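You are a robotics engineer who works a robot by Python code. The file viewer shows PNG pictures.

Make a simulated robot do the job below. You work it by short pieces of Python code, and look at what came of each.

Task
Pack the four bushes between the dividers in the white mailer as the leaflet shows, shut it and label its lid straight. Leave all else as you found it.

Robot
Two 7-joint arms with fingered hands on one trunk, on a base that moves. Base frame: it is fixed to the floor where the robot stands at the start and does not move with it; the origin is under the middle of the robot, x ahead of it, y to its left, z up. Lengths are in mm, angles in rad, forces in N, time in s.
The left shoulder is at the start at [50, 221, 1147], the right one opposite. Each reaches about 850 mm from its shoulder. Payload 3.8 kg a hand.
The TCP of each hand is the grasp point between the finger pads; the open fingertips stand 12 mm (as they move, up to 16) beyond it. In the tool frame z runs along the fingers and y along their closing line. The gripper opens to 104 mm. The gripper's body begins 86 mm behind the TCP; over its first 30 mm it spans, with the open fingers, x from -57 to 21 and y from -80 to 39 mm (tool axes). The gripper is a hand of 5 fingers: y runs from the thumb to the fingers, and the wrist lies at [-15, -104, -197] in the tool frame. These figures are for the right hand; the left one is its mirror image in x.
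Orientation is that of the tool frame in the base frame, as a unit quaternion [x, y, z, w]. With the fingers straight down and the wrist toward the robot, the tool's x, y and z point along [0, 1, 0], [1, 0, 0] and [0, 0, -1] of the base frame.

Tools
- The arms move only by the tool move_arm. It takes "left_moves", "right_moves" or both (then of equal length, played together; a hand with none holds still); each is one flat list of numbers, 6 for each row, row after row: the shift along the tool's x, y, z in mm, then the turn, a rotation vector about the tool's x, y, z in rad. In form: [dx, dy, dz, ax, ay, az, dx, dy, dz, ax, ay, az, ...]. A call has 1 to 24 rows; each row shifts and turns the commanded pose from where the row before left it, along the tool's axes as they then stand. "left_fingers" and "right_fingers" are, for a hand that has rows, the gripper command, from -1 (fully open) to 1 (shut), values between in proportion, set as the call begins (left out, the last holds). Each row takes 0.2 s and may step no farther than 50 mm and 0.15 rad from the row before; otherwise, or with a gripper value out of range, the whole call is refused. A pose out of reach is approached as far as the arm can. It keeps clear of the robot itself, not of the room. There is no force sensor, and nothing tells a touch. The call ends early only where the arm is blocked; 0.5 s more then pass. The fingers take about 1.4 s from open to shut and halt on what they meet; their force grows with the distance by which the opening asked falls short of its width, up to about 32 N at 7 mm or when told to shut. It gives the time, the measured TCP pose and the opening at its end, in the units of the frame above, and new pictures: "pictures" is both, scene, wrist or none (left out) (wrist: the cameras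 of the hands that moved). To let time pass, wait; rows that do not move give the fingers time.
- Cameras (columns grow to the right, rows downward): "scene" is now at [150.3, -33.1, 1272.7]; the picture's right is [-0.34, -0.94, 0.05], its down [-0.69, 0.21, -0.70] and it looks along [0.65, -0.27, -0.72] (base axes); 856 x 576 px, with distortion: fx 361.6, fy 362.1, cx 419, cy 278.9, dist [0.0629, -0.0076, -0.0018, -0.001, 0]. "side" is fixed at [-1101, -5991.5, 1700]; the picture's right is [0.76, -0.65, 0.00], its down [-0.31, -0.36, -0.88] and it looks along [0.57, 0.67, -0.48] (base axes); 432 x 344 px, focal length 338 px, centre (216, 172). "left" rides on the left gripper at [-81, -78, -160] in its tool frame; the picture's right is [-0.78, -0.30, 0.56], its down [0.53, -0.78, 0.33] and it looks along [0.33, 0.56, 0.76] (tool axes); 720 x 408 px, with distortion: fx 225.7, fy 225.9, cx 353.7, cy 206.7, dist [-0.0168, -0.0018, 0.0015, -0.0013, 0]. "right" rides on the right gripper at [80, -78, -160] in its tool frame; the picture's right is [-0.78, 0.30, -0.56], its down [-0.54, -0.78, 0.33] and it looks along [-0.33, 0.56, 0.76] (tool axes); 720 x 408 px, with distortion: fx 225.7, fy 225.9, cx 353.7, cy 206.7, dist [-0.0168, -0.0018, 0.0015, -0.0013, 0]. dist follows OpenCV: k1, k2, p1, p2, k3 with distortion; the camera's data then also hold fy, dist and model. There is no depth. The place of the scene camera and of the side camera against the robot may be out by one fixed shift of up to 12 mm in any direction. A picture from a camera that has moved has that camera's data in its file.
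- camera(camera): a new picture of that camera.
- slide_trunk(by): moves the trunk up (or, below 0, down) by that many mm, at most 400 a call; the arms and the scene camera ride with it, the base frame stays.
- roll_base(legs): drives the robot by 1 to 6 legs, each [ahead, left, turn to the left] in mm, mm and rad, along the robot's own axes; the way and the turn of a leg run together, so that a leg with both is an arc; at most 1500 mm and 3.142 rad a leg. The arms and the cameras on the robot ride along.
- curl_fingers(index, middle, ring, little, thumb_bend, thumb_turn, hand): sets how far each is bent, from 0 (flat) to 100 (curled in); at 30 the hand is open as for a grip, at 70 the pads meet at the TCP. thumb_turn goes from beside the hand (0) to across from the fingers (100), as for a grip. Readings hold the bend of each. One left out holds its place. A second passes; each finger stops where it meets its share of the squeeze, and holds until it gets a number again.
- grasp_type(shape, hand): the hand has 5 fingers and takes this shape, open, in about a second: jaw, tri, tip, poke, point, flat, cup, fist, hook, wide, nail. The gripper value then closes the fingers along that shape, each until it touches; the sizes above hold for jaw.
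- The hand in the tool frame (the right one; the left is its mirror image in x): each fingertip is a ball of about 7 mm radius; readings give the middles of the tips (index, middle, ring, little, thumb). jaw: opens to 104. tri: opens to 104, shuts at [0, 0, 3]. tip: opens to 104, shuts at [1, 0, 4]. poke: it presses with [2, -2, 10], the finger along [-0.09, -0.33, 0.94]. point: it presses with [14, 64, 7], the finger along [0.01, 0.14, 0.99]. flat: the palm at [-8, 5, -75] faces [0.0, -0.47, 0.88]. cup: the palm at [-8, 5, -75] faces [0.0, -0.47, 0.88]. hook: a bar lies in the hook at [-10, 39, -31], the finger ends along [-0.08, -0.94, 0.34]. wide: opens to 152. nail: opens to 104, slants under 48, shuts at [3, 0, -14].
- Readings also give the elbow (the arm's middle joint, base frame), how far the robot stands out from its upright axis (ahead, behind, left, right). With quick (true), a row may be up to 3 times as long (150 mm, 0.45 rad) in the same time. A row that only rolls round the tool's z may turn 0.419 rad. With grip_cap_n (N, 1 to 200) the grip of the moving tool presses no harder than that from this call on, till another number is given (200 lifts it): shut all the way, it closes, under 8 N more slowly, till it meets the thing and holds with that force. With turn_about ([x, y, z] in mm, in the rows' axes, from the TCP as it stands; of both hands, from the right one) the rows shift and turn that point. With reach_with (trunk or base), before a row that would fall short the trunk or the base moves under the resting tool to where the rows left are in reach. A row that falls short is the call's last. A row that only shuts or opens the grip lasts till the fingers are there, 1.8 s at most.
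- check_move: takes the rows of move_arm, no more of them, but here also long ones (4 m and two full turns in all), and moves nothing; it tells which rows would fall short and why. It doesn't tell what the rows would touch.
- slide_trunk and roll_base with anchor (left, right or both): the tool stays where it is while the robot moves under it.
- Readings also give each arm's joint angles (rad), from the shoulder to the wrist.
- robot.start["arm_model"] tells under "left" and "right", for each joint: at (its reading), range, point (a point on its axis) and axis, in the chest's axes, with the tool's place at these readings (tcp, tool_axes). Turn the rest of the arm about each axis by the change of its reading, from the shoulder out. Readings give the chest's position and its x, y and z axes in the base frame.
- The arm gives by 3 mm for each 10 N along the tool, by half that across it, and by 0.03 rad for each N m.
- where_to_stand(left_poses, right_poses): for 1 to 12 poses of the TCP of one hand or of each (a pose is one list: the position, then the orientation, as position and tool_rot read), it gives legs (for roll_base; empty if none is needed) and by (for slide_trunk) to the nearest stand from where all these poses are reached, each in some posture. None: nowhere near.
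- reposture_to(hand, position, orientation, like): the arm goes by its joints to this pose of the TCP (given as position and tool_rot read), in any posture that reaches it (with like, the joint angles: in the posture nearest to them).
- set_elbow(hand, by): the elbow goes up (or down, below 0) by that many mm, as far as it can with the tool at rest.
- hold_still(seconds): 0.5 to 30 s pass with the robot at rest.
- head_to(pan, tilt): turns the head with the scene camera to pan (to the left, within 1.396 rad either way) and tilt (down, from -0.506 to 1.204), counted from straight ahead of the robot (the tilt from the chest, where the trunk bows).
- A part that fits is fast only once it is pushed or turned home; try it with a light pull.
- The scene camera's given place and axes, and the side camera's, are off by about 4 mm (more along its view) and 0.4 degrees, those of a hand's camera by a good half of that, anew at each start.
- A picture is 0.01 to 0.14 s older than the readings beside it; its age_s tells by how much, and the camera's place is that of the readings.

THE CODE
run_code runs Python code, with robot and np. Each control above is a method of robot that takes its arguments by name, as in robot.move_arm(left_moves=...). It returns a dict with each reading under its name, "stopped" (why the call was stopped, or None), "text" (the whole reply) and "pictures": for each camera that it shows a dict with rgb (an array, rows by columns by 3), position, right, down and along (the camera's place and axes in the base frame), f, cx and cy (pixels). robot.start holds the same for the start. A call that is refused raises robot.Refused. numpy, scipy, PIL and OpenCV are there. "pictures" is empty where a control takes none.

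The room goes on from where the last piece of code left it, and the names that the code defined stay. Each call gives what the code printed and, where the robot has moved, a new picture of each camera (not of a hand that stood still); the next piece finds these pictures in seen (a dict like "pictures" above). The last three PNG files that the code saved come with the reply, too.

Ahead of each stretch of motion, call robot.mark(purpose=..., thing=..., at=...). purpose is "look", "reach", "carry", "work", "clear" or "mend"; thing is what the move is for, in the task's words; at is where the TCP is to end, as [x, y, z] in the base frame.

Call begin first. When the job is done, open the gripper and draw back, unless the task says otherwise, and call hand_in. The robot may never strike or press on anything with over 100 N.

Request:
begin()

```text
The code runs in /workdir/runs/start0.
t: 0.0
left_position: [481.7, 14.9, 964.2]
left_tool_rot: [0.707, 0.707, -0.001, 0.0]
left_finger_gap: 103.7
left_shape: jaw
left_bend: [30.0, 30.0, 30.0, 30.0, 30.0, 97.0]
left_fingertips: [[-6.2, 58.3, 3.0], [12.1, 59.2, 3.3], [27.8, 60.3, -0.6], [43.5, 56.7, -19.2], [-0.4, -59.6, 2.2]]
left_joint angles: [0.756, 0.014, -0.611, 2.028, -0.007, -1.995, 0.609]
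left_elbow: [237.1, 207.2, 920.6]
right_position: [455.4, -404.9, 1065.9]
right_tool_rot: [0.707, 0.707, 0.0, 0.0]
right_finger_gap: 104.0
right_shape: jaw
right_bend: [30.0, 30.0, 30.0, 30.0, 30.0, 97.0]
right_fingertips: [[6.1, 58.8, 3.2], [-10.8, 59.3, 4.7], [-28.3, 59.3, 0.1], [-42.7, 57.1, -18.9], [-0.2, -58.6, 2.4]]
right_joint angles: [0.634, 1.922, -0.321, 2.028, 1.705, -0.997, 0.387]
right_elbow: [30.7, -496.2, 1242.4]
trunk travel left (down, up): [-225.0, 231.0]
robot x, y, heading: [0.2, 0.5, 0.0]
stands out: [558.0, 316.0, 290.0, 570.0]
chest position: [10.4, 0.7, 1152.0]
chest axes: [[0.99, 0.0, -0.141], [0.0, 1.0, 0.0001], [0.141, -0.0001, 0.99]]
head pan, tilt: [-0.349, 0.665]
at 0 s; pictures: scene, right, left, side
```

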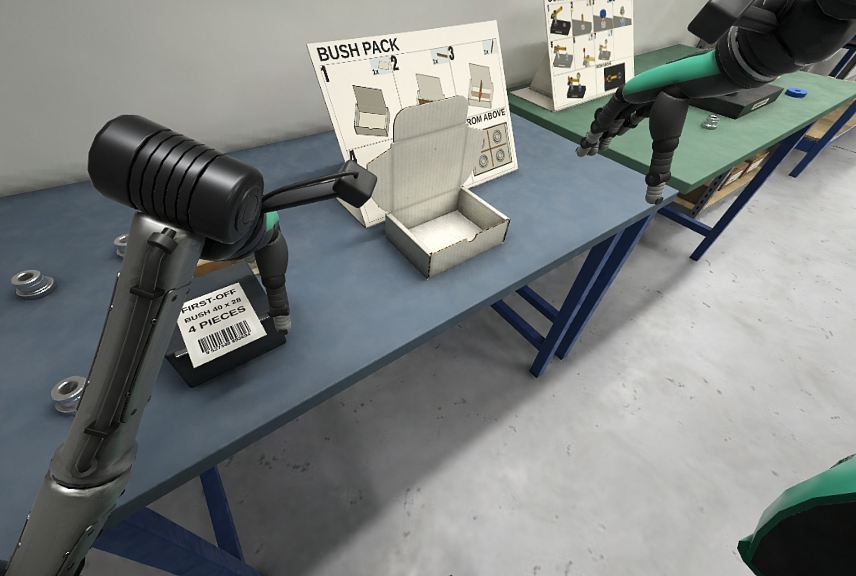

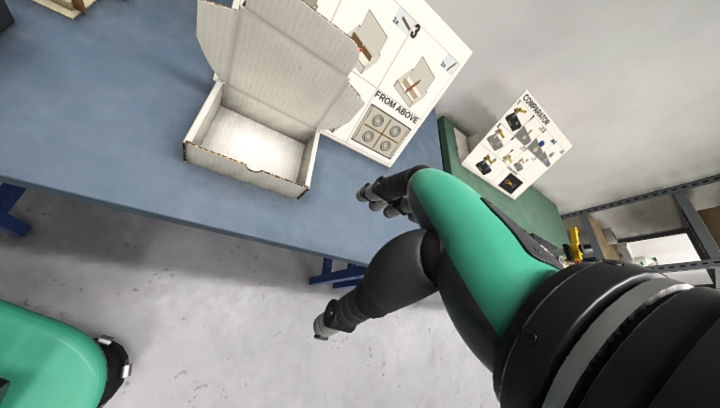

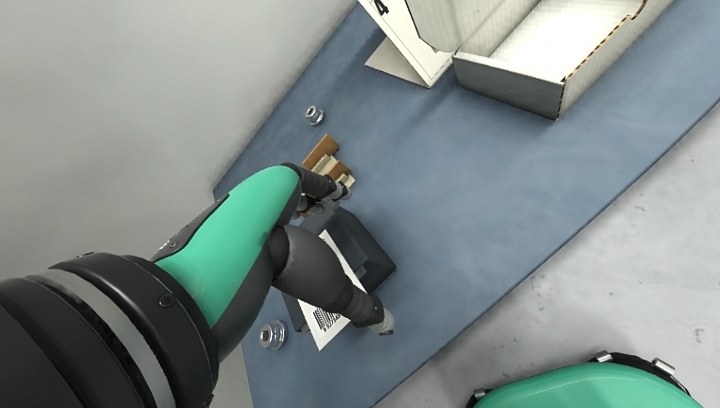

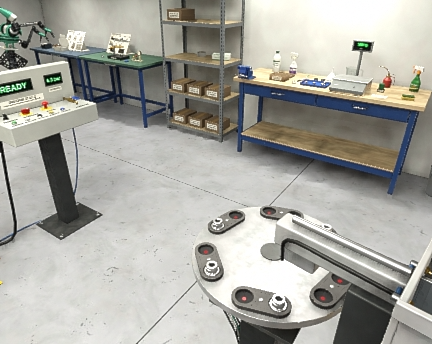

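```python
import cv2, numpy as np
from PIL import Image
print(robot.start.keys())
for k,v in robot.start['pictures'].items():
    print(k,{a:(b if a!='rgb' else b.shape) for a,b in v.items()})
print(robot.start['arm_model'])
def crop(p,x0,y0,x1,y1,s,name):
    im=p['rgb'][y0:y1,x0:x1]
    im=cv2.resize(im,None,fx=s,fy=s,interpolation=cv2.INTER_CUBIC)
    Image.fromarray(im).save(name)
P=robot.start['pictures']
crop(P['scene'],290,0,550,290,4,'a.png')
crop(P['right'],170,0,490,220,4,'b.png')
crop(P['left'],240,80,440,380,4,'c.png')
```

```text
dict_keys(['stopped', 'text', 't', 'left_position', 'left_tool_rot', 'left_finger_gap', 'left_shape', 'left_bend', 'left_fingertips', 'left_joint angles', 'left_elbow', 'right_position', 'right_tool_rot', 'right_finger_gap', 'right_shape', 'right_bend', 'right_fingertips', 'right_joint angles', 'right_elbow', 'trunk travel left (down, up)', 'robot x, y, heading', 'stands out', 'chest position', 'chest axes', 'head pan, tilt', 'pictures', 'arm_model'])
scene {'position': array([ 150.3,  -33.1, 1272.7]), 'right': array([-0.3379, -0.9399,  0.048 ]), 'down': array([-0.6851,  0.2107, -0.6973]), 'along': array([ 0.6453, -0.2686, -0.7151]), 'f': 361.6, 'cx': 419.0, 'cy': 278.9, 'fy': 362.1, 'dist': array([ 0.0629, -0.0076, -0.0018, -0.001 ,  0.    ]), 'model': 'radial', 'age_s': 0.086, 'rgb': (576, 856, 3)}
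right {'position': array([ 377.5, -325.9, 1224.1]), 'right': array([ 0.2965, -0.7761,  0.5565]), 'down': array([-0.7766, -0.5352, -0.3326]), 'along': array([ 0.5559, -0.3336, -0.7613]), 'f': 225.7, 'cx': 353.7, 'cy': 206.7, 'fy': 225.9, 'dist': array([-0.0168, -0.0018,  0.0015, -0.0013,  0.    ]), 'model': 'radial', 'age_s': 0.087, 'rgb': (408, 720, 3)}
left {'position': array([ 403.8,  -65.5, 1123.3]), 'right': array([-0.2954, -0.7752, -0.5585]), 'down': array([-0.7779,  0.5345, -0.3304]), 'along': array([ 0.5546,  0.3369, -0.7609]), 'f': 225.7, 'cx': 353.7, 'cy': 206.7, 'fy': 225.9, 'dist': array([-0.0168, -0.0018,  0.0015, -0.0013,  0.    ]), 'model': 'radial', 'age_s': 0.091, 'rgb': (408, 720, 3)}
side {'position': array([-1101. , -5991.5,  1700. ]), 'right': array([ 0.7625, -0.647 ,  0.    ]), 'down': array([-0.3082, -0.3632, -0.8792]), 'along': array([ 0.5689,  0.6704, -0.4764]), 'f': 337.8, 'cx': 216.0, 'cy': 172.0, 'age_s': 0.107, 'rgb': (344, 432, 3)}
{'left': {'at': [0.75538, 0.01396, -0.61174, 2.02877, -0.0075, -1.99543, 0.60895], 'range': [[-1.15192, 2.96706], [-0.40143, 2.56563], [-2.56563, 2.56563], [0.03491, 2.51327], [-2.86234, 2.86234], [-2.00713, 2.00713], [-3.00197, 3.00197]], 'point': [[39.7, 152.2, 0.2], [39.7, 221.2, 0.2], [99.8, 222.5, -63.6], [257.8, 208.3, -195.9], [308.6, 146.5, -121.9], [361.3, 30.2, 61.1], [400.3, 30.3, 22.2]], 'axis': [[0.0, -1.0, 0.0001], [0.7278, 0.0001, 0.6858], [-0.6857, -0.0139, 0.7278], [-0.4101, -0.8186, -0.4021], [-0.2363, 0.5212, -0.8201], [-0.4035, -0.8204, -0.4051], [-0.7081, -0.0003, 0.7061]], 'slides': [False, False, False, False, False, False, False], 'tcp': [492.4, 15.3, -119.5], 'tool_axes': [[-0.0004, 1.0, 0.0], [0.9901, 0.0004, 0.1406], [0.1406, 0.0001, -0.9901]]}, 'right': {'at': [0.63355, 1.92248, -0.32132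, 2.02877, 1.70449, -0.99606, 0.38764], 'range': [[-1.15192, 2.96706], [-0.40143, 2.56563], [-2.56563, 2.56563], [0.03491, 2.51327], [-2.86234, 2.86234], [-2.00713, 2.00713], [-3.00197, 3.00197]], 'point': [[39.7, -151.9, 0.2], [39.7, -221.0, 0.3], [21.9, -303.2, 24.6], [8.0, -498.3, 90.9], [112.8, -491.3, 120.0], [321.0, -420.5, 157.3], [360.0, -420.5, 118.4]], 'axis': [[0.0, -1.0, 0.0001], [-0.8058, -0.0001, -0.5922], [-0.204, -0.9388, 0.2777], [-0.273, 0.3269, 0.9047], [0.9334, 0.3175, 0.167], [0.267, -0.9257, 0.2678], [0.7086, 0.0002, -0.7057]], 'slides': [False, False, False, False, False, False, False], 'tcp': [452.2, -405.5, -23.3], 'tool_axes': [[-0.0003, 1.0, 0.0], [0.99, 0.0003, 0.1412], [0.1412, 0.0001, -0.99]]}}
at 0 s; pictures: a.png, b.png, c.png
```

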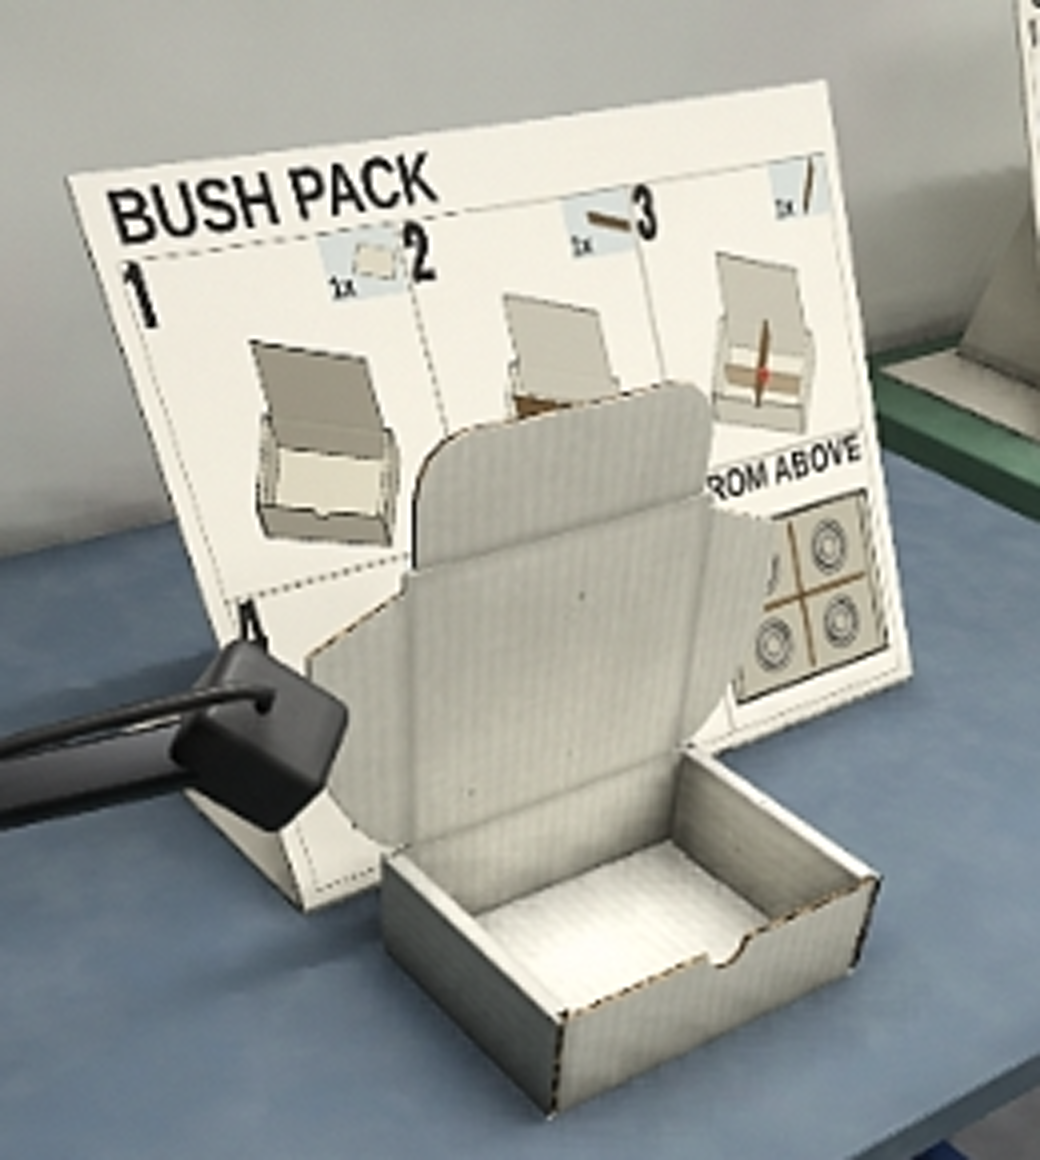

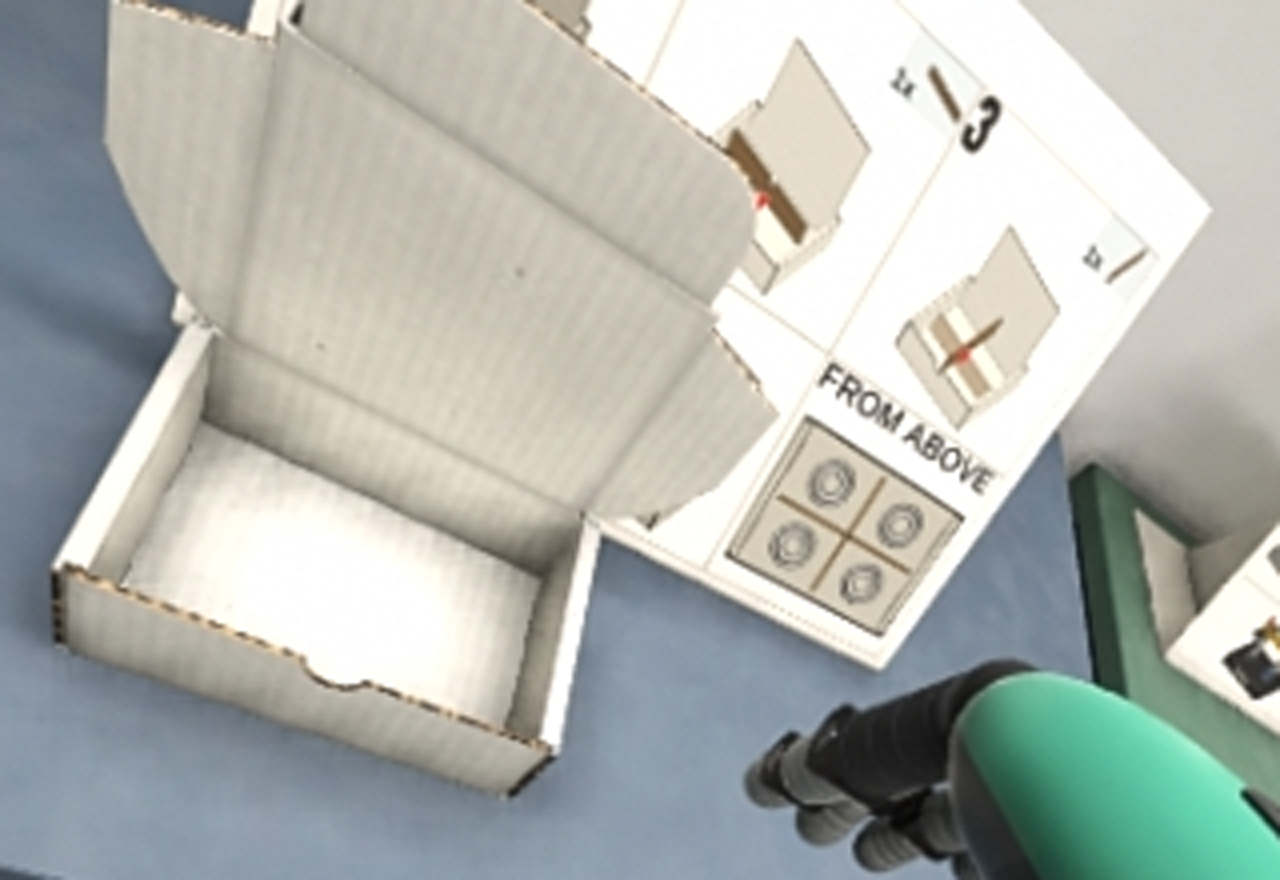

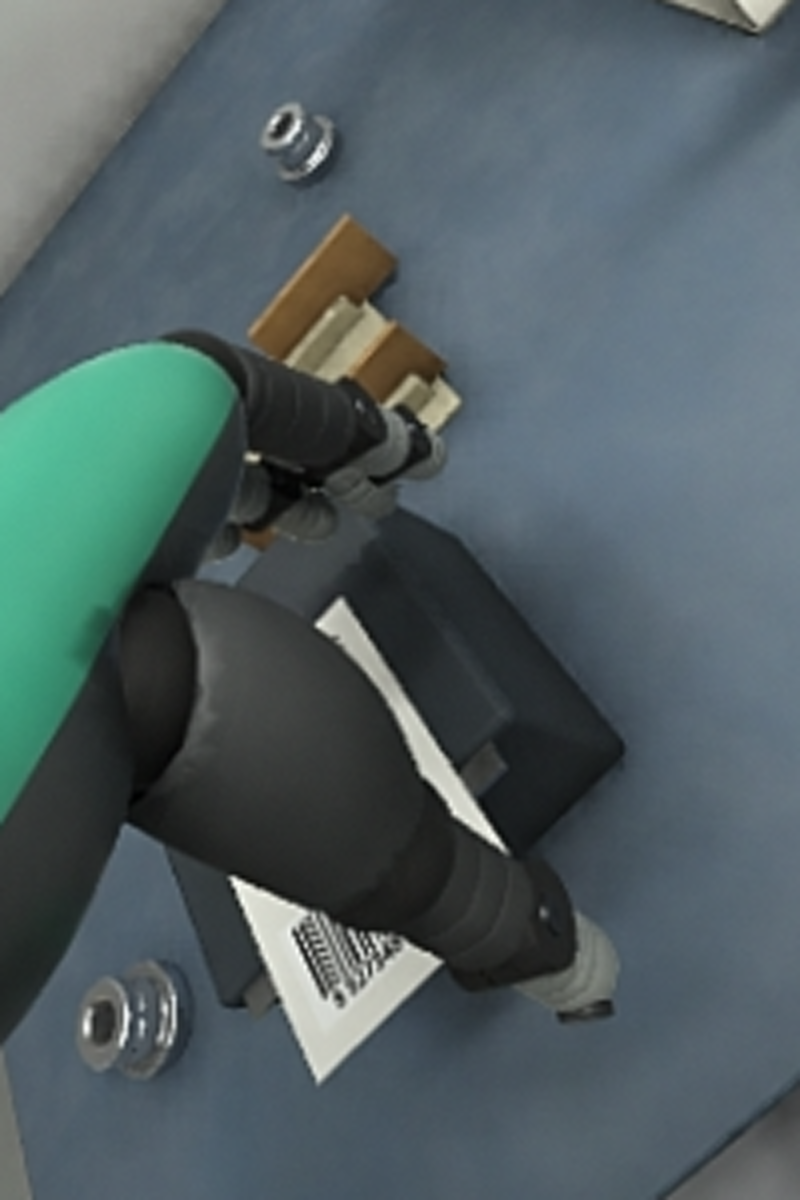

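```python
from scipy.spatial.transform import Rotation as R
def Kd(p):
    K=np.array([[p['f'],0,p['cx']],[0,p.get('fy',p['f']),p['cy']],[0,0,1.]])
    d=np.array(p.get('dist',np.zeros(5)),float)
    return K,d
def Rc(p): return np.array([p['right'],p['down'],p['along']],float)
def ray(p,u,v):
    K,d=Kd(p)
    x=cv2.undistortPointsIter(np.array([[[u,v]]],float),K,d,None,None,(3,100,1e-9))[0,0]
    r=Rc(p).T@np.array([x[0],x[1],1.])
    return np.array(p['position'],float),r/np.linalg.norm(r)
def onz(p,u,v,z):
    o,r=ray(p,u,v); return o+r*(z-o[2])/r[2]
def proj(p,X):
    X=np.atleast_2d(np.array(X,float)); K,d=Kd(p)
    Xc=(X-p['position'])@Rc(p).T
    uv,_=cv2.projectPoints(Xc,np.zeros(3),np.zeros(3),K,d)
    return uv[:,0]
def tri(obs):
    A=np.zeros((3,3));b=np.zeros(3);rs=[]
    for p,u,v in obs:
        o,r=ray(p,u,v);M=np.eye(3)-np.outer(r,r);A+=M;b+=M@o;rs.append((o,M))
    X=np.linalg.solve(A,b)
    return X.round(1),[round(float(np.linalg.norm(M@(X-o))),1) for o,M in rs]
S0=P['scene'];R0=P['right'];L0=P['left']
def c2(x0,y0,s): return lambda u,v:(x0+(u+.5)/s-.5,y0+(v+.5)/s-.5)
a=c2(290,0,4);b=c2(170,0,4)
print('FL top',tri([(S0,*a(563,1015)),(R0,*b(62,565)),(L0,562,83)]))
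print('FL bot',tri([(S0,*a(552,1116)),(R0,*b(60,645)),(L0,555,120)]))
print('FR top',tri([(S0,*a(880,878)),(R0,*b(555,752))]))
print('FR bot',tri([(S0,*a(855,972)),(R0,*b(510,797))]))
print('BL top',tri([(S0,*a(385,857)),(R0,*b(195,325)),(L0,453,56)]))
print('BR top',tri([(S0,*a(695,745)),(R0,*b(598,520))]))
robot.mark(purpose='look',thing='bushes, dividers and pad on the bench',at=[481.7,14.9,964.2])
r=robot.head_to(pan=0.55,tilt=0.7)
S1=r['pictures']['scene']
print(r['text'])
```

```text
FL top (array([ 542.9, -206.9,  900. ]), [7.7, 3.9, 4.3])
FL bot (array([ 542.5, -206.2,  844.9]), [8.0, 4.1, 5.0])
FR top (array([ 592.7, -380.2,  891.9]), [5.5, 5.5])
FR bot (array([ 593.1, -380.9,  837. ]), [5.8, 5.8])
BL top (array([ 665.9, -171.2,  898.7]), [8.4, 2.6, 6.0])
BR top (array([ 710.9, -342.2,  899.2]), [7.9, 7.9])
t: 1.6
left_position: [481.7, 14.9, 964.3]
left_tool_rot: [0.707, 0.707, -0.001, 0.0]
left_finger_gap: 103.7
left_shape: jaw
left_bend: [30.0, 30.0, 30.0, 30.0, 30.0, 97.0]
left_fingertips: [[-6.2, 58.3, 3.0], [12.1, 59.2, 3.3], [27.8, 60.3, -0.6], [43.5, 56.7, -19.2], [-0.4, -59.6, 2.2]]
left_joint angles: [0.756, 0.014, -0.613, 2.028, -0.007, -1.995, 0.609]
left_elbow: [237.1, 207.2, 920.6]
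right_position: [455.4, -404.9, 1066.0]
right_tool_rot: [0.707, 0.707, 0.0, 0.0]
right_finger_gap: 104.0
right_shape: jaw
right_bend: [30.0, 30.0, 30.0, 30.0, 30.0, 97.0]
right_fingertips: [[6.1, 58.8, 3.2], [-10.8, 59.3, 4.7], [-28.3, 59.3, 0.1], [-42.7, 57.1, -18.9], [-0.2, -58.6, 2.4]]
right_joint angles: [0.634, 1.922, -0.321, 2.028, 1.705, -0.997, 0.387]
right_elbow: [30.7, -496.2, 1242.4]
trunk travel left (down, up): [-225.0, 231.0]
robot x, y, heading: [0.2, 0.5, 0.0]
stands out: [558.0, 316.0, 290.0, 570.0]
chest position: [10.4, 0.7, 1152.0]
chest axes: [[0.99, 0.0, -0.141], [0.0, 1.0, 0.0001], [0.141, -0.0001, 0.99]]
head pan, tilt: [0.55, 0.698]
at 2 s; pictures: scene, side
```

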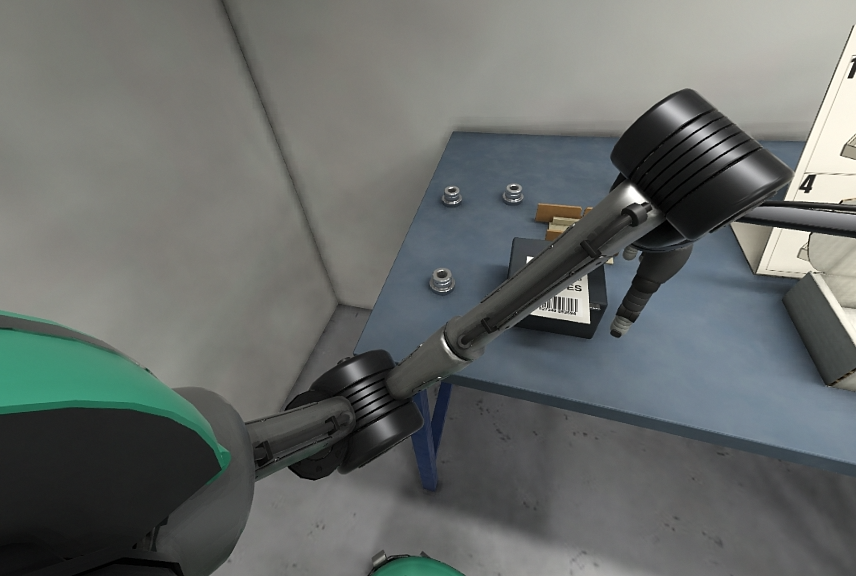

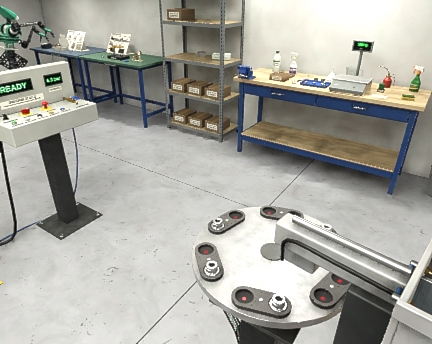

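```python
crop(S1,410,150,690,350,4,'a.png')
crop(S0,0,200,300,430,4,'b.png')
crop(S0,500,0,856,200,4,'c.png')
for n,(u,v) in {'b1':(452,200),'b2':(513,197),'b3':(442,285),'tableBL':(452,131),'tblFL':(357,352),'tblF':(856,470),'div':(537,221)}.items():
    print(n,onz(S1,u,v,842).round())
print(onz(S0,711,124,842), onz(S0,660,205,842), onz(S0,90,520,842))
```

```text
b1 [683. 338. 842.]
b2 [742. 234. 842.]
b3 [473. 246. 842.]
tableBL [945. 477. 842.]
tblFL [309. 290. 842.]
tblF [ 445. -222.  842.]
div [690. 168. 842.]
[  877.38877659 -1219.43119984   842.        ] [ 593.26771416 -759.60456597  842.        ] [331.70999919 208.04016407 842.        ]
at 2 s; pictures: a.png, b.png, c.png
```

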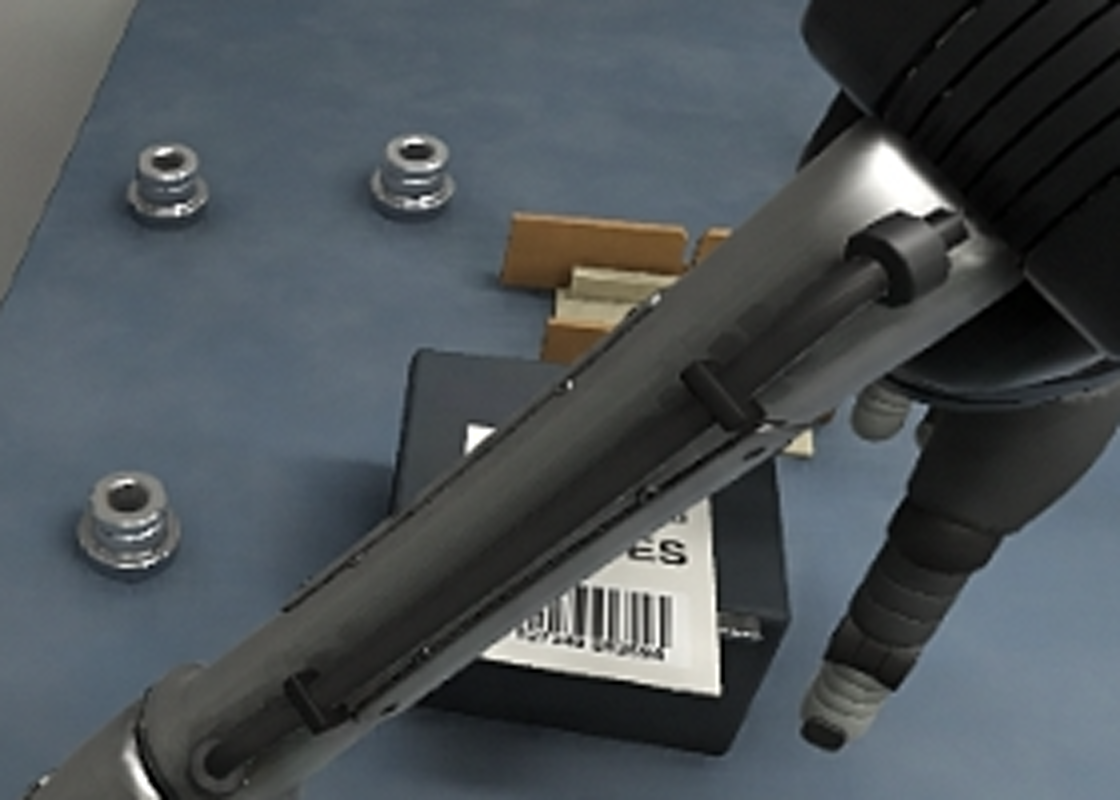

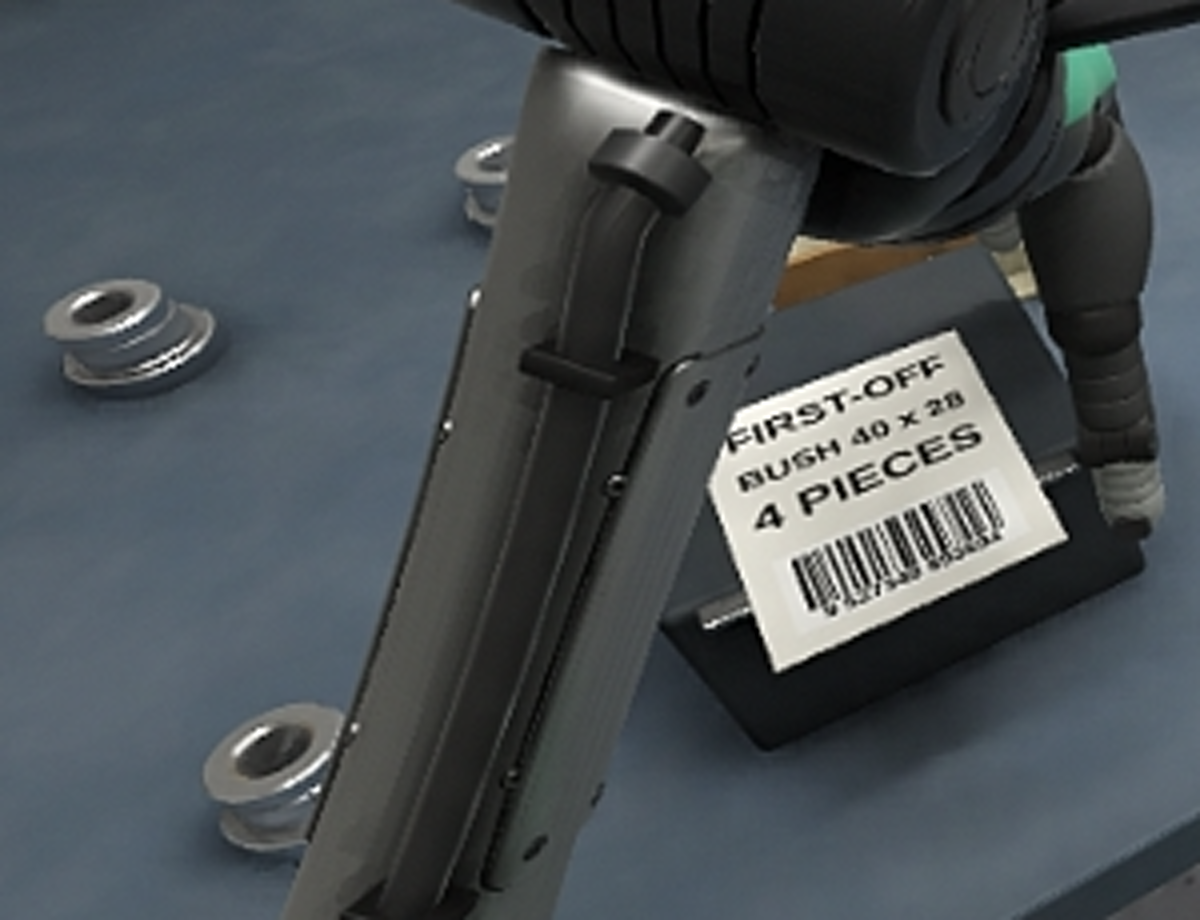

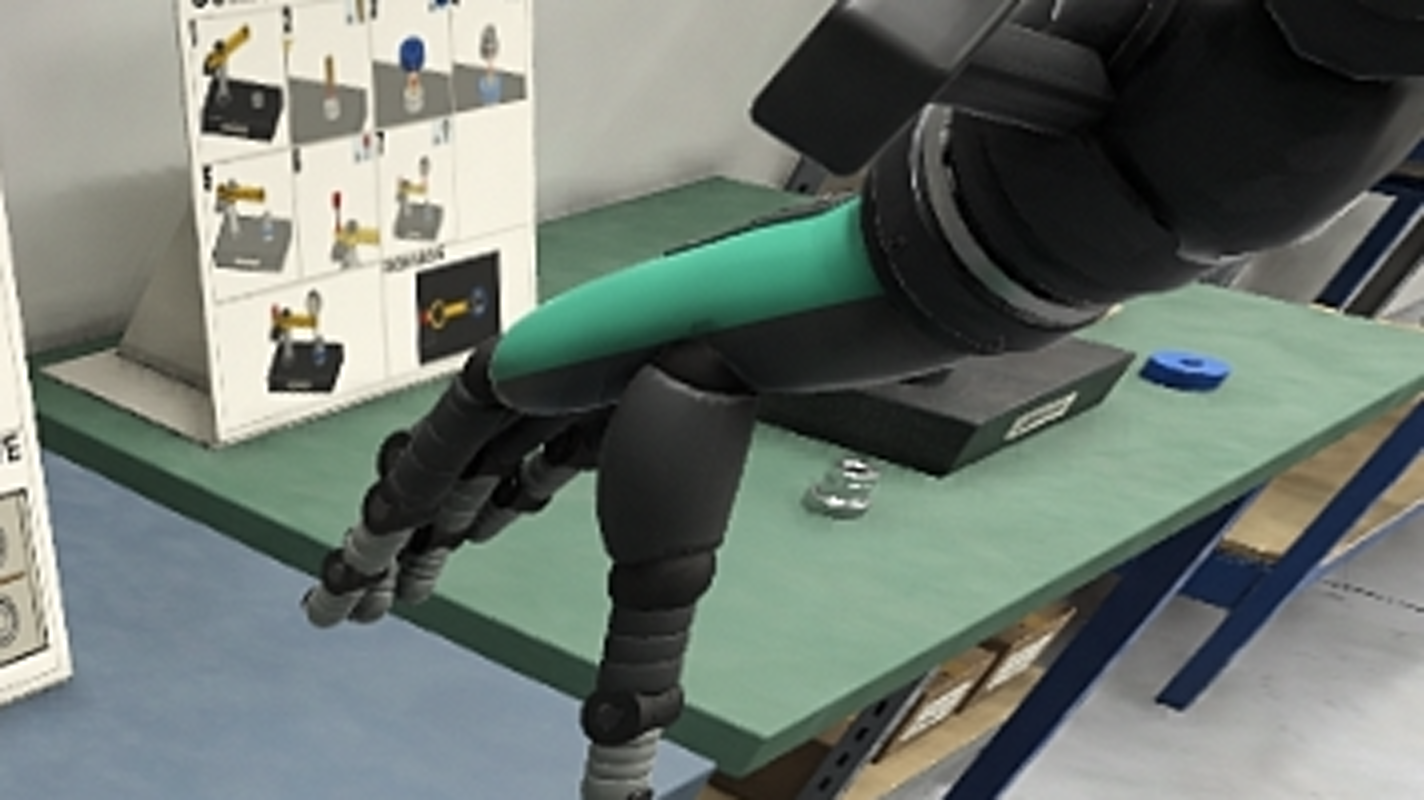

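```python
print('L0 bush',onz(L0,315,118,842).round(), onz(L0,276,335,842).round())
print('S0 bush',onz(S0,35,286,842).round(), onz(S0,128,250,842).round(),onz(S0,72,401,842).round())
print(proj(S1,onz(L0,315,118,842)), proj(S0,onz(L0,315,118,842)))
# table edges
for u,v in [(100,527),(250,443),(500,297),(655,207)]: print(onz(S0,u,v,842).round())
for u,v in [(374,407),(550,251),(719,100)]: print(onz(L0,u,v,842).round())
for u,v in [(0,176),(200,224),(370,263)]: print(onz(R0,u,v,842).round())
crop(L0,340,0,720,140,4,'a.png')
```

```text
L0 bush [884.  71. 842.] [483. 273. 842.]
S0 bush [688. 343. 842.] [741. 240. 842.] [471. 254. 842.]
[[619.33372433 178.20622283]] [[239.61071346 190.35021141]]
[322. 199. 842.]
[354.  71. 842.]
[ 462. -306.  842.]
[ 591. -744.  842.]
[361. 123. 842.]
[ 433. -117.  842.]
[ 482. -300.  842.]
[420. -85. 842.]
[ 474. -275.  842.]
[ 560. -575.  842.]
at 2 s; pictures: a.png
```

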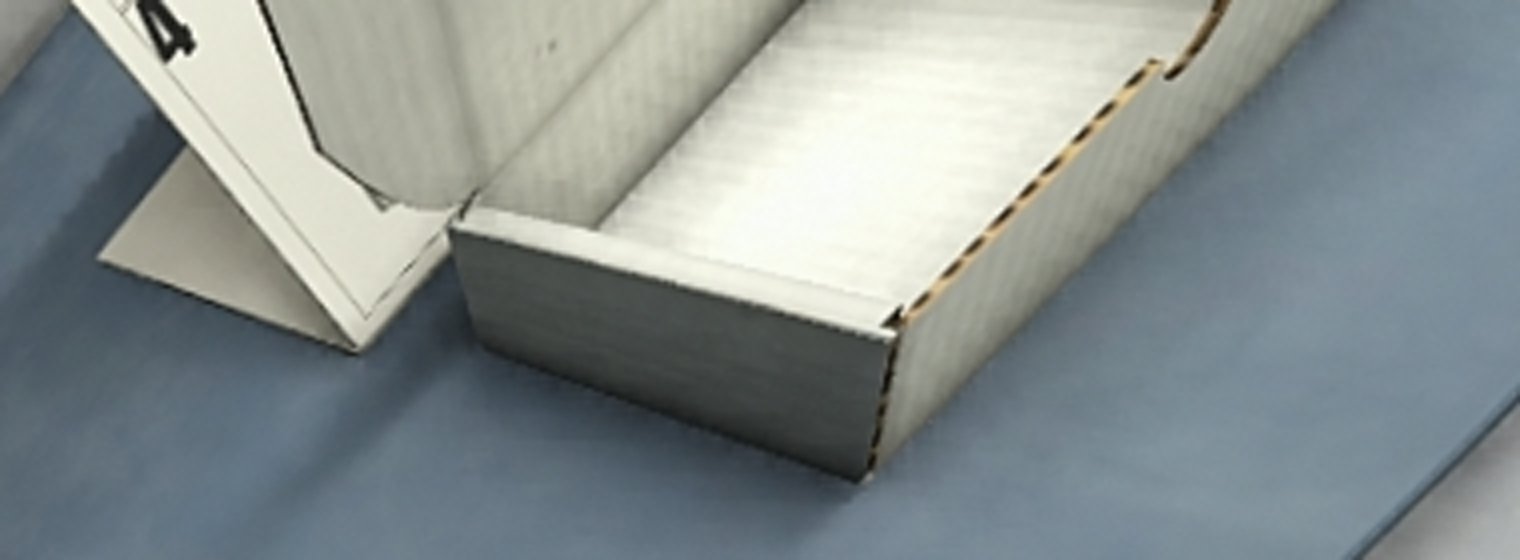

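```python
TH=np.radians(16.0)
U=np.array([np.cos(TH),np.sin(TH),0]);V=np.array([-np.sin(TH),np.cos(TH),0]);Z=np.array([0,0,1.])
T2B=np.array([U,V,Z]).T
def tb(X): return (np.array(X,float)@T2B).round(1)
def bt(x): return T2B@np.array(x,float)
a1=c2(410,150,4); c0=c2(240,80,4); b0=c2(0,200,4)
for z in (842,846): print('long div BL',tb(onz(S1,*a1(502,285),z)),'BR',tb(onz(L0,*c0(398,268),z)))
for z in (885,890,895): print('top L',tb(onz(S1,*a1(515,213),z)),'slot',tb(onz(S1,*a1(692,228),z)),'R',tb(onz(L0,*c0(346,214),z)),'| short L',tb(onz(S1,*a1(549,320),z)),'R',tb(onz(L0,*c0(395,322),z)))
def T(obs):
    X,e=tri(obs); return tb(X),e
print('lid TL',T([(S0,*a(415,572)),(R0,*b(283,22))]))
print('lid TR',T([(S0,*a(703,493)),(R0,*b(712,312))]))
print('flapL outer top',T([(S0,*a(308,657)),(R0,*b(112,0))]))
print('flapR outer top',T([(S0,*a(780,518)),(R0,*b(777,412))]))
print('label FR',T([(S0,*b0(1068,538)),(S1,*a1(721,694))]))
print('label FL',T([(S0,*b0(778,672)),(L0,*c0(319,1083))]))
print('label BR',T([(S0,*b0(952,331)),(L0,*c0(342,598))]))
print('disp FR bottom',T([(S0,*b0(1143,570)),(L0,*c0(624,750)),(S1,*a1(725,753))]))
print('disp top FR',T([(L0,*c0(512,712)),(S1,*a1(790,612))]))
print('leaflet BL',T([(S0,*a(305,908)),(L0,430,87.5),(S1,757,273)]))
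print('leaflet TR',T([(S0,*a(827,80)),(R0,*b(1210,210))]))
print('leaflet BR',T([(S0,*a(913,678)),(R0,*b(882,668))]))
print('room corner',tb(onz(S1,338,305,0)),tb(onz(S1,290,395,0)),'leg',tb(onz(S1,430,490,0)),tb(onz(S0,537,375,0)))
AM=robot.start['arm_model']
def fk(hand,q,pts=False):
    m=AM[hand];Rm=np.eye(3);t=np.zeros(3);P_=[]
    for i in range(7):
        p=np.array(m['point'][i]);ax=np.array(m['axis'][i]);ax=ax/np.linalg.norm(ax)
        P_.append(Rm@p+t)
        Ri=R.from_rotvec(ax*(q[i]-m['at'][i])).as_matrix()
        t=t+Rm@(p-Ri@p);Rm=Rm@Ri
    pos=Rm@np.array(m['tcp'])+t; Rt=Rm@np.array(m['tool_axes']).T
    return (pos,Rt,np.array(P_)) if pts else (pos,Rt)
print(fk('left',r['left_joint angles']))
crop(P['side'],0,0,150,120,8,'a.png')
```

```text
long div BL [708.8 -25.7 842. ] BR [ 731.6 -165.5  842. ]
long div BL [703.6 -25.4 846. ] BR [ 726.4 -165.7  846. ]
top L [703.2 -24.6 885. ] slot [702.8 -95.1 885. ] R [ 730.1 -168.5  885. ] | short L [633.2 -41.3 885. ] R [ 655.4 -150.4  885. ]
top L [696.  -24.1 890. ] slot [695.6 -93.7 890. ] R [ 722.5 -168.6  890. ] | short L [626.9 -40.6 890. ] R [ 649.4 -150.9  890. ]
top L [688.8 -23.7 895. ] slot [688.4 -92.4 895. ] R [ 715.  -168.7  895. ] | short L [620.6 -40.  895. ] R [ 643.4 -151.4  895. ]
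lid TL (array([ 582.5, -360.1, 1027.9]), [7.2, 7.2])
lid TR (array([ 591.6, -511.7, 1021.5]), [6.7, 6.7])
flapL outer top (array([ 587.6, -315.6, 1002.5]), [6.3, 6.3])
flapR outer top (array([ 586.7, -555.4, 1003.4]), [7.1, 7.1])
label FR (array([436. , -90.4, 912. ]), [0.7, 0.7])
label FL (array([437.1, -11.5, 919.1]), [7.2, 7.2])
label BR (array([538.6, -86.5, 919.1]), [7.3, 7.3])
disp FR bottom (array([ 473.3, -108. ,  840.1]), [4.7, 8.6, 4.1])
disp top FR (array([ 473.5, -107.8,  917.7]), [5.2, 5.2])
leaflet BL (array([ 660.3, -346.3,  823.2]), [4.0, 7.7, 5.3])
leaflet TR (array([ 772.8, -737. , 1111.7]), [7.5, 7.5])
leaflet BR (array([ 653.8, -768.6,  832.9]), [7.9, 7.9])
room corner [1039.8  736.9    0. ] [597.1 734.9   0. ] leg [420.7 145.3   0. ] [ 422.5 -931.     0. ]
(array([ 492.40515244,   14.92197723, -119.60335169]), array([[ 7.28137064e-04,  9.90090732e-01,  1.40664017e-01],
       [ 9.99999426e-01, -8.41045146e-04,  8.14723445e-04],
       [ 8.82127031e-04,  1.40663306e-01, -9.90090577e-01]]))
at 2 s; pictures: a.png
```

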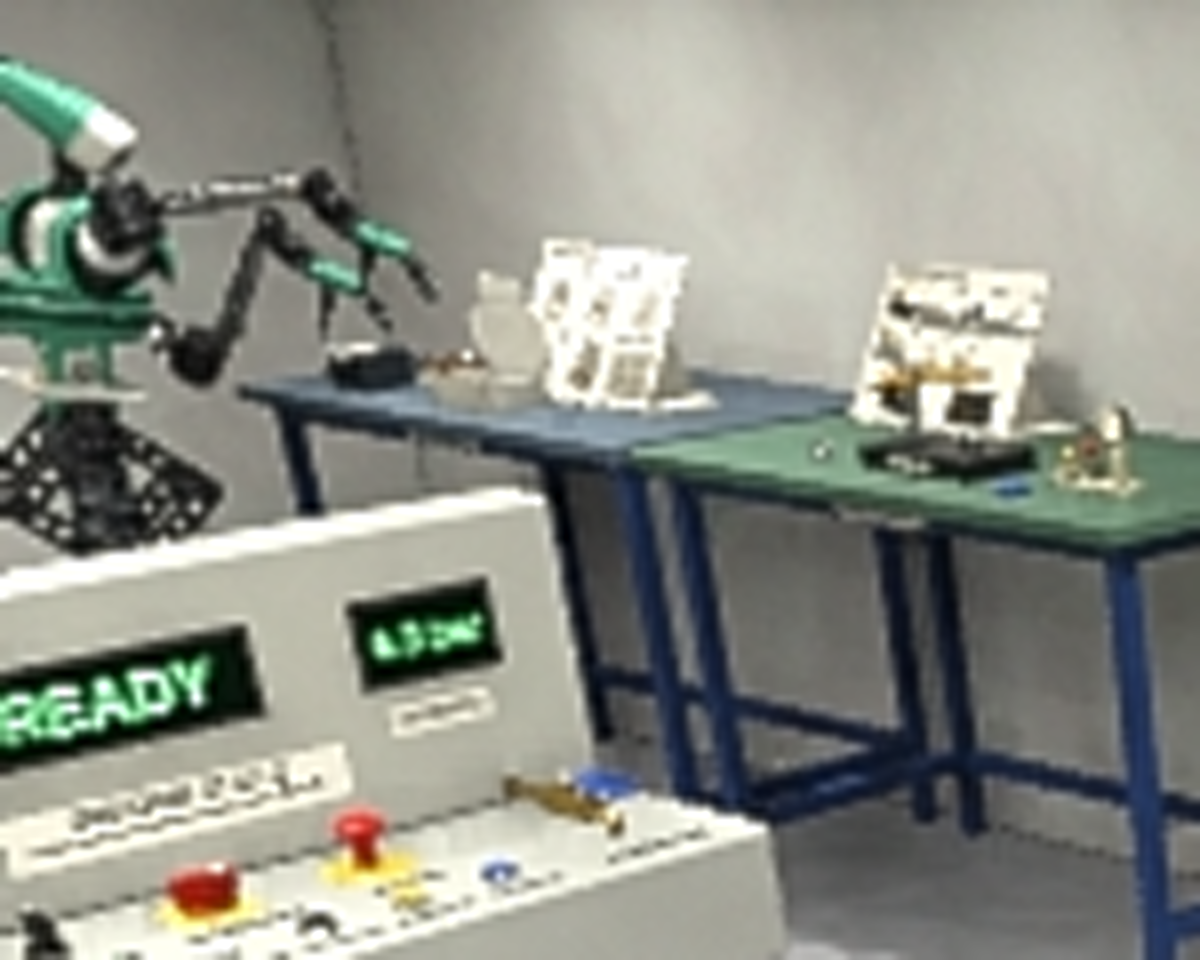

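```python
from scipy.optimize import least_squares
ST={'r':r}
def chest(r): return np.array(r['chest position']),np.array(r['chest axes']).T
def ik(hand,pos,Rt,q0,cp,cR,w=0.02,qref=None):
    lo,hi=np.array(AM[hand]['range']).T
    pc=cR.T@(np.array(pos)-cp);Rcc=cR.T@Rt
    qref=np.array(q0 if qref is None else qref)
    def f(q):
        p,Rm=fk(hand,q)
        return np.r_[p-pc,200*R.from_matrix(Rm@Rcc.T).as_rotvec(),w*10*(q-qref)]
    s=least_squares(f,np.clip(q0,lo+.03,hi-.03),bounds=(lo+.02,hi-.02))
    p,Rm,Pp=fk(hand,s.x,True)
    return s.x,np.linalg.norm(s.fun[:6]),cp+cR@Pp[3]
R0d=np.array([[0,1,0],[1,0,0],[0,0,-1.]]).T
def ori(yaw=0,pitch=0,roll=0):
    # table-frame orientation: yaw about up (deg), pitch: fingers swing toward tool +y, roll: fingers swing toward tool +x
    return R.from_euler('z',yaw,degrees=True).as_matrix()@R0d@R.from_euler('y',roll,degrees=True).as_matrix()@R.from_euler('x',-pitch,degrees=True).as_matrix()
cp,cR=chest(r)
qR=np.array(r['right_joint angles']);qL=np.array(r['left_joint angles'])
for sg in ([1,1,1,1,1,1,1],[1,1,-1,1,-1,1,-1]):
    print(fk('left',qR*np.array(sg))[0],fk('right',qR)[0])
def rows_between(p0,Ra,p1,Rb,n):
    rv=R.from_matrix(Ra.T@Rb).as_rotvec();out=[];Rk=Ra
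    for i in range(n):
        out+=list(Rk.T@(np.array(p1)-p0)/n)+list(rv/n);Rk=Rk@R.from_rotvec(rv/n).as_matrix()
    return [float(x) for x in out]
p0=np.array(r['left_position']);Ra=R.from_quat(r['left_tool_rot']).as_matrix()
print(robot.check_move(left_moves=rows_between(p0,Ra,[600,200,1010],ori(0),6))['text'])
stand=np.array([60,-300,0])
for nm,p,o in [('hover',[660,-100,1010],ori(0)),('long',[710,-97,880],ori(10)),('longplace',[529,-438,880],ori(0)),('shortplace',[529,-438,880],ori(-90)),('b4',[869,-176,866],ori(-10)),('b1',[752,138,866],ori(30)),('b3',[524,110,866],ori(30)),('cell',[559,-478,870],ori(-90,0,25))]:
    for q0 in (qR,qL):
        q,e,el=ik('left',np.array(p)-stand,o,q0,cp,cR);print(nm,q.round(2),round(e,1),(el+stand).round())
```

```text
[452.1996145  405.89225005 -23.00402359] [ 452.18908347 -405.6276765   -23.05738513]
[ 94.96950201 215.05760591 462.55111242] [ 452.18908347 -405.6276765   -23.05738513]
every row is in reach
left fingertips at the last pose, as now bent (base frame): [[658.0, 194.0, 1008.0], [659.0, 211.0, 1007.0], [660.0, 228.0, 1011.0], [657.0, 243.0, 1030.0], [541.0, 200.0, 1009.0]]
hover [-0.56  2.55  0.57  1.72  1.68 -0.69  0.97] 0.0 [ 290.   73. 1322.]
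hover [ 0.96  0.25 -0.22  1.72  0.29 -1.83  0.25] 0.0 [337. -12. 972.]
long [ 1.15  0.63 -0.96  1.47  0.62 -1.32  0.84] 0.0 [ 330.   76. 1029.]
long [ 0.84  0.24 -0.32  1.47  0.15 -1.48  0.44] 0.0 [315. -17. 945.]
longplace [ 1.19  0.   -1.3   1.61  0.4  -1.72  1.34] 0.0 [ 367. -106. 1009.]
longplace [ 0.73 -0.24 -0.9   1.61 -0.19 -1.76  0.87] 0.0 [ 280. -169.  925.]
shortplace [ 1.22  0.16 -1.15  1.42  1.32 -1.22 -0.5 ] 0.0 [ 373.  -58. 1019.]
shortplace [ 0.82 -0.19 -0.57  1.42  0.73 -1.63 -0.74] 0.0 [ 307. -150.  941.]
b4 [ 1.54 -0.   -1.37  0.19  1.3  -0.69  0.05] 33.5 [ 399. -107. 1103.]
b4 [ 1.5  -0.02 -0.87  0.19  0.82 -0.73  0.01] 33.5 [ 399. -107. 1103.]
b1 [ 1.24  0.74 -0.9   0.95  0.7  -1.11  0.69] 0.0 [ 325.  101. 1057.]
b1 [ 1.04  0.46 -0.2   0.95  0.2  -1.23  0.41] 0.0 [ 334.   47. 1005.]
b3 [ 0.42  1.56 -0.53  2.11  0.8  -1.1   1.3 ] 0.0 [ 139.  214. 1137.]
b3 [ 0.22  0.32  0.33  2.11  0.13 -1.65  0.3 ] 0.0 [159.  24. 876.]
cell [ 1.22  0.13 -1.29  1.53  0.88 -1.   -0.4 ] 0.0 [ 372.  -69. 1014.]
cell [ 0.84 -0.07 -0.87  1.53  0.57 -1.25 -0.71] 0.0 [ 312. -122.  938.]
at 2 s; pictures: scene, side
```

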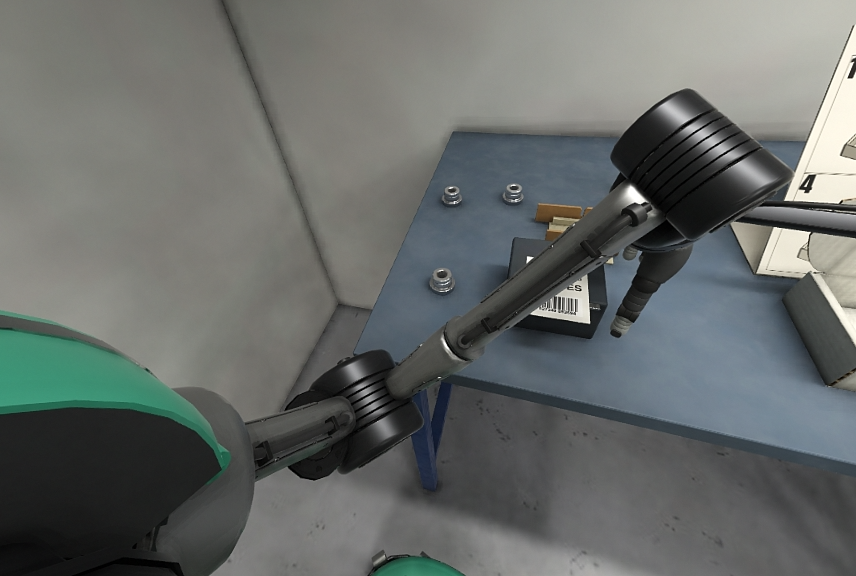

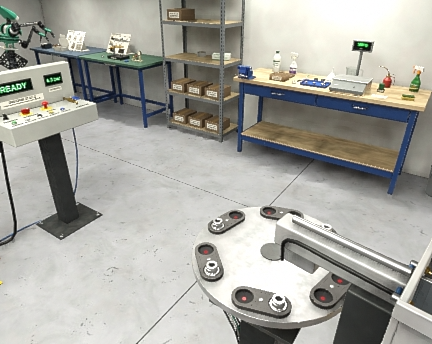

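```python
from scipy.spatial.transform import Slerp
from scipy.interpolate import PchipInterpolator
LOG=[]   # (tag, reply)
def upd(r,tag=''):
    ST['r']=r; LOG.append((tag,r)); return r
def pose(h,r=None):
    r=r or ST['r']
    return tb_(r[h+'_position']),T2B.T@R.from_quat(r[h+'_tool_rot']).as_matrix()
def tb_(X): return np.array(X,float)@T2B
def tips(h,r=None):
    r=r or ST['r'];p,Rm=pose(h,r); return p+np.array(r[h+'_fingertips'])@Rm.T
def path(p0,Ra,wps,step=40,ang=0.12,n=None,ease=True):
    # wps: list of (pos,R) in the table frame; smooth path, returns list of poses
    ps=[np.array(p0,float)]+[np.array(w[0],float) for w in wps]; Rs=[Ra]
    for w in wps: Rs.append(Rs[-1] if w[1] is None else w[1])
    c=[0]
    for i in range(len(wps)):
        c.append(c[-1]+max(np.linalg.norm(ps[i+1]-ps[i])/step,R.from_matrix(Rs[i].T@Rs[i+1]).magnitude()/ang,1e-3))
    c=np.array(c);f=PchipInterpolator(c,np.array(ps));sl=Slerp(c,R.from_matrix(Rs))
    N=n or max(1,int(np.ceil(c[-1]))+(1 if ease and c[-1]>2 else 0))
    while True:
        w=np.ones(N)
        if ease and N>=4: w[0]=0.6;w[-1]=0.45
        s=np.clip(np.cumsum(w)/w.sum()*c[-1],0,c[-1])
        out=[(f(x),sl(x).as_matrix()) for x in s]
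        rw=np.array(to_rows(p0,Ra,out)).reshape(-1,6)
        if n or (np.linalg.norm(rw[:,:3],axis=1).max()<49.5 and np.linalg.norm(rw[:,3:],axis=1).max()<0.148): return out
        N+=1
def to_rows(p0,Ra,poses):
    out=[];p=np.array(p0,float);Rk=Ra
    for q,Rq in poses:
        out+=list(Rk.T@(q-p))+list(R.from_matrix(Rk.T@Rq).as_rotvec());p=q;Rk=Rq
    return [float(x) for x in out]
CMD={'left':None,'right':None}
def cur(h): return CMD[h] if CMD[h] is not None else pose(h)
def brief(r,hs=('left','right')):
    if r['stopped']: print('STOPPED',r['stopped'])
    for h in hs:
        p,Rm=pose(h,r)
        e='' if CMD[h] is None else ' err %s %.3f'%((p-CMD[h][0]).round(1),R.from_matrix(Rm.T@CMD[h][1]).magnitude())
        print(h,'t',r['t'],p.round(1),'gap',r[h+'_finger_gap'],'bend',r[h+'_bend'],'elbow',tb(r[h+'_elbow']).round(),'q',np.round(r[h+'_joint angles'],2),e)
def go(left=None,right=None,lf=None,rf=None,pics=None,step=40,ang=0.12,n=None,ease=True,check=False,tag='',hold=0,**kw):
    W={h:w for h,w in (('left',left),('right',right)) if w is not None}
    PS={h:path(*cur(h),w,step,ang,n,ease) for h,w in W.items()}
    N=max(len(x) for x in PS.values())
    for h in PS:
        if len(PS[h])<N: PS[h]=path(*cur(h),W[h],step,ang,N,ease)
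        PS[h]=PS[h]+[PS[h][-1]]*hold
    N+=hold
    if check:
        a_={h+'_moves':to_rows(*cur(h),PS[h] if N<=24 else [PS[h][int(i)] for i in np.linspace(0,N-1,24)]) for h in PS}
        print(N,'rows;',robot.check_move(**a_)['text']);return
    k=0
    while k<N:
        m=min(24,N-k)
        a_={h+'_moves':to_rows(*cur(h),PS[h][k:k+m]) for h in PS}
        if k==0:
            if lf is not None:a_['left_fingers']=float(lf)
            if rf is not None:a_['right_fingers']=float(rf)
        if pics and k+m>=N:a_['pictures']=pics
        r=robot.move_arm(**a_,**kw);upd(r,tag)
        for h in PS: CMD[h]=PS[h][k+m-1]
        if r['stopped']:
            brief(r,list(PS));
            for h in PS:CMD[h]=None
            return r
        k+=m
    brief(r,list(PS));return r
def mark(purpose,thing,at): robot.mark(purpose=purpose,thing=thing,at=[float(x) for x in bt(at).round()])
LOG.append(('start',robot.start));upd(r,'S1')
o,d=ray(P['side'],27.7,61.5);print('knee',o+d*(0-o[1])/d[1])
tgt=tb_([590,190,1020])
go(left=[(tgt,T2B.T@ori(0))],check=True)
mark('reach','long divider',tgt)
r=go(left=[(tb_([520,70,1000]),None),(tgt,T2B.T@ori(0))],pics='both',tag='h1')
S2=r['pictures']['scene'];L2=r['pictures']['left']
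```

```text
knee [173.91358548   0.         716.24252209]
7 rows; every row is in reach
left fingertips at the last pose, as now bent (base frame): [[648.0, 184.0, 1018.0], [649.0, 201.0, 1017.0], [650.0, 218.0, 1021.0], [647.0, 233.0, 1040.0], [531.0, 190.0, 1018.0]]
left t 3.4 [ 619.2   20.2 1021.3] gap 103.7 bend [30.0, 30.0, 30.0, 30.0, 30.0, 97.0] elbow [358. 237. 996.] q [ 1.02  0.4  -0.36  1.76  0.47 -1.82  0.42]  err [-0.4  0.2  1.3] 0.004
at 3 s; pictures: scene, left, side
```

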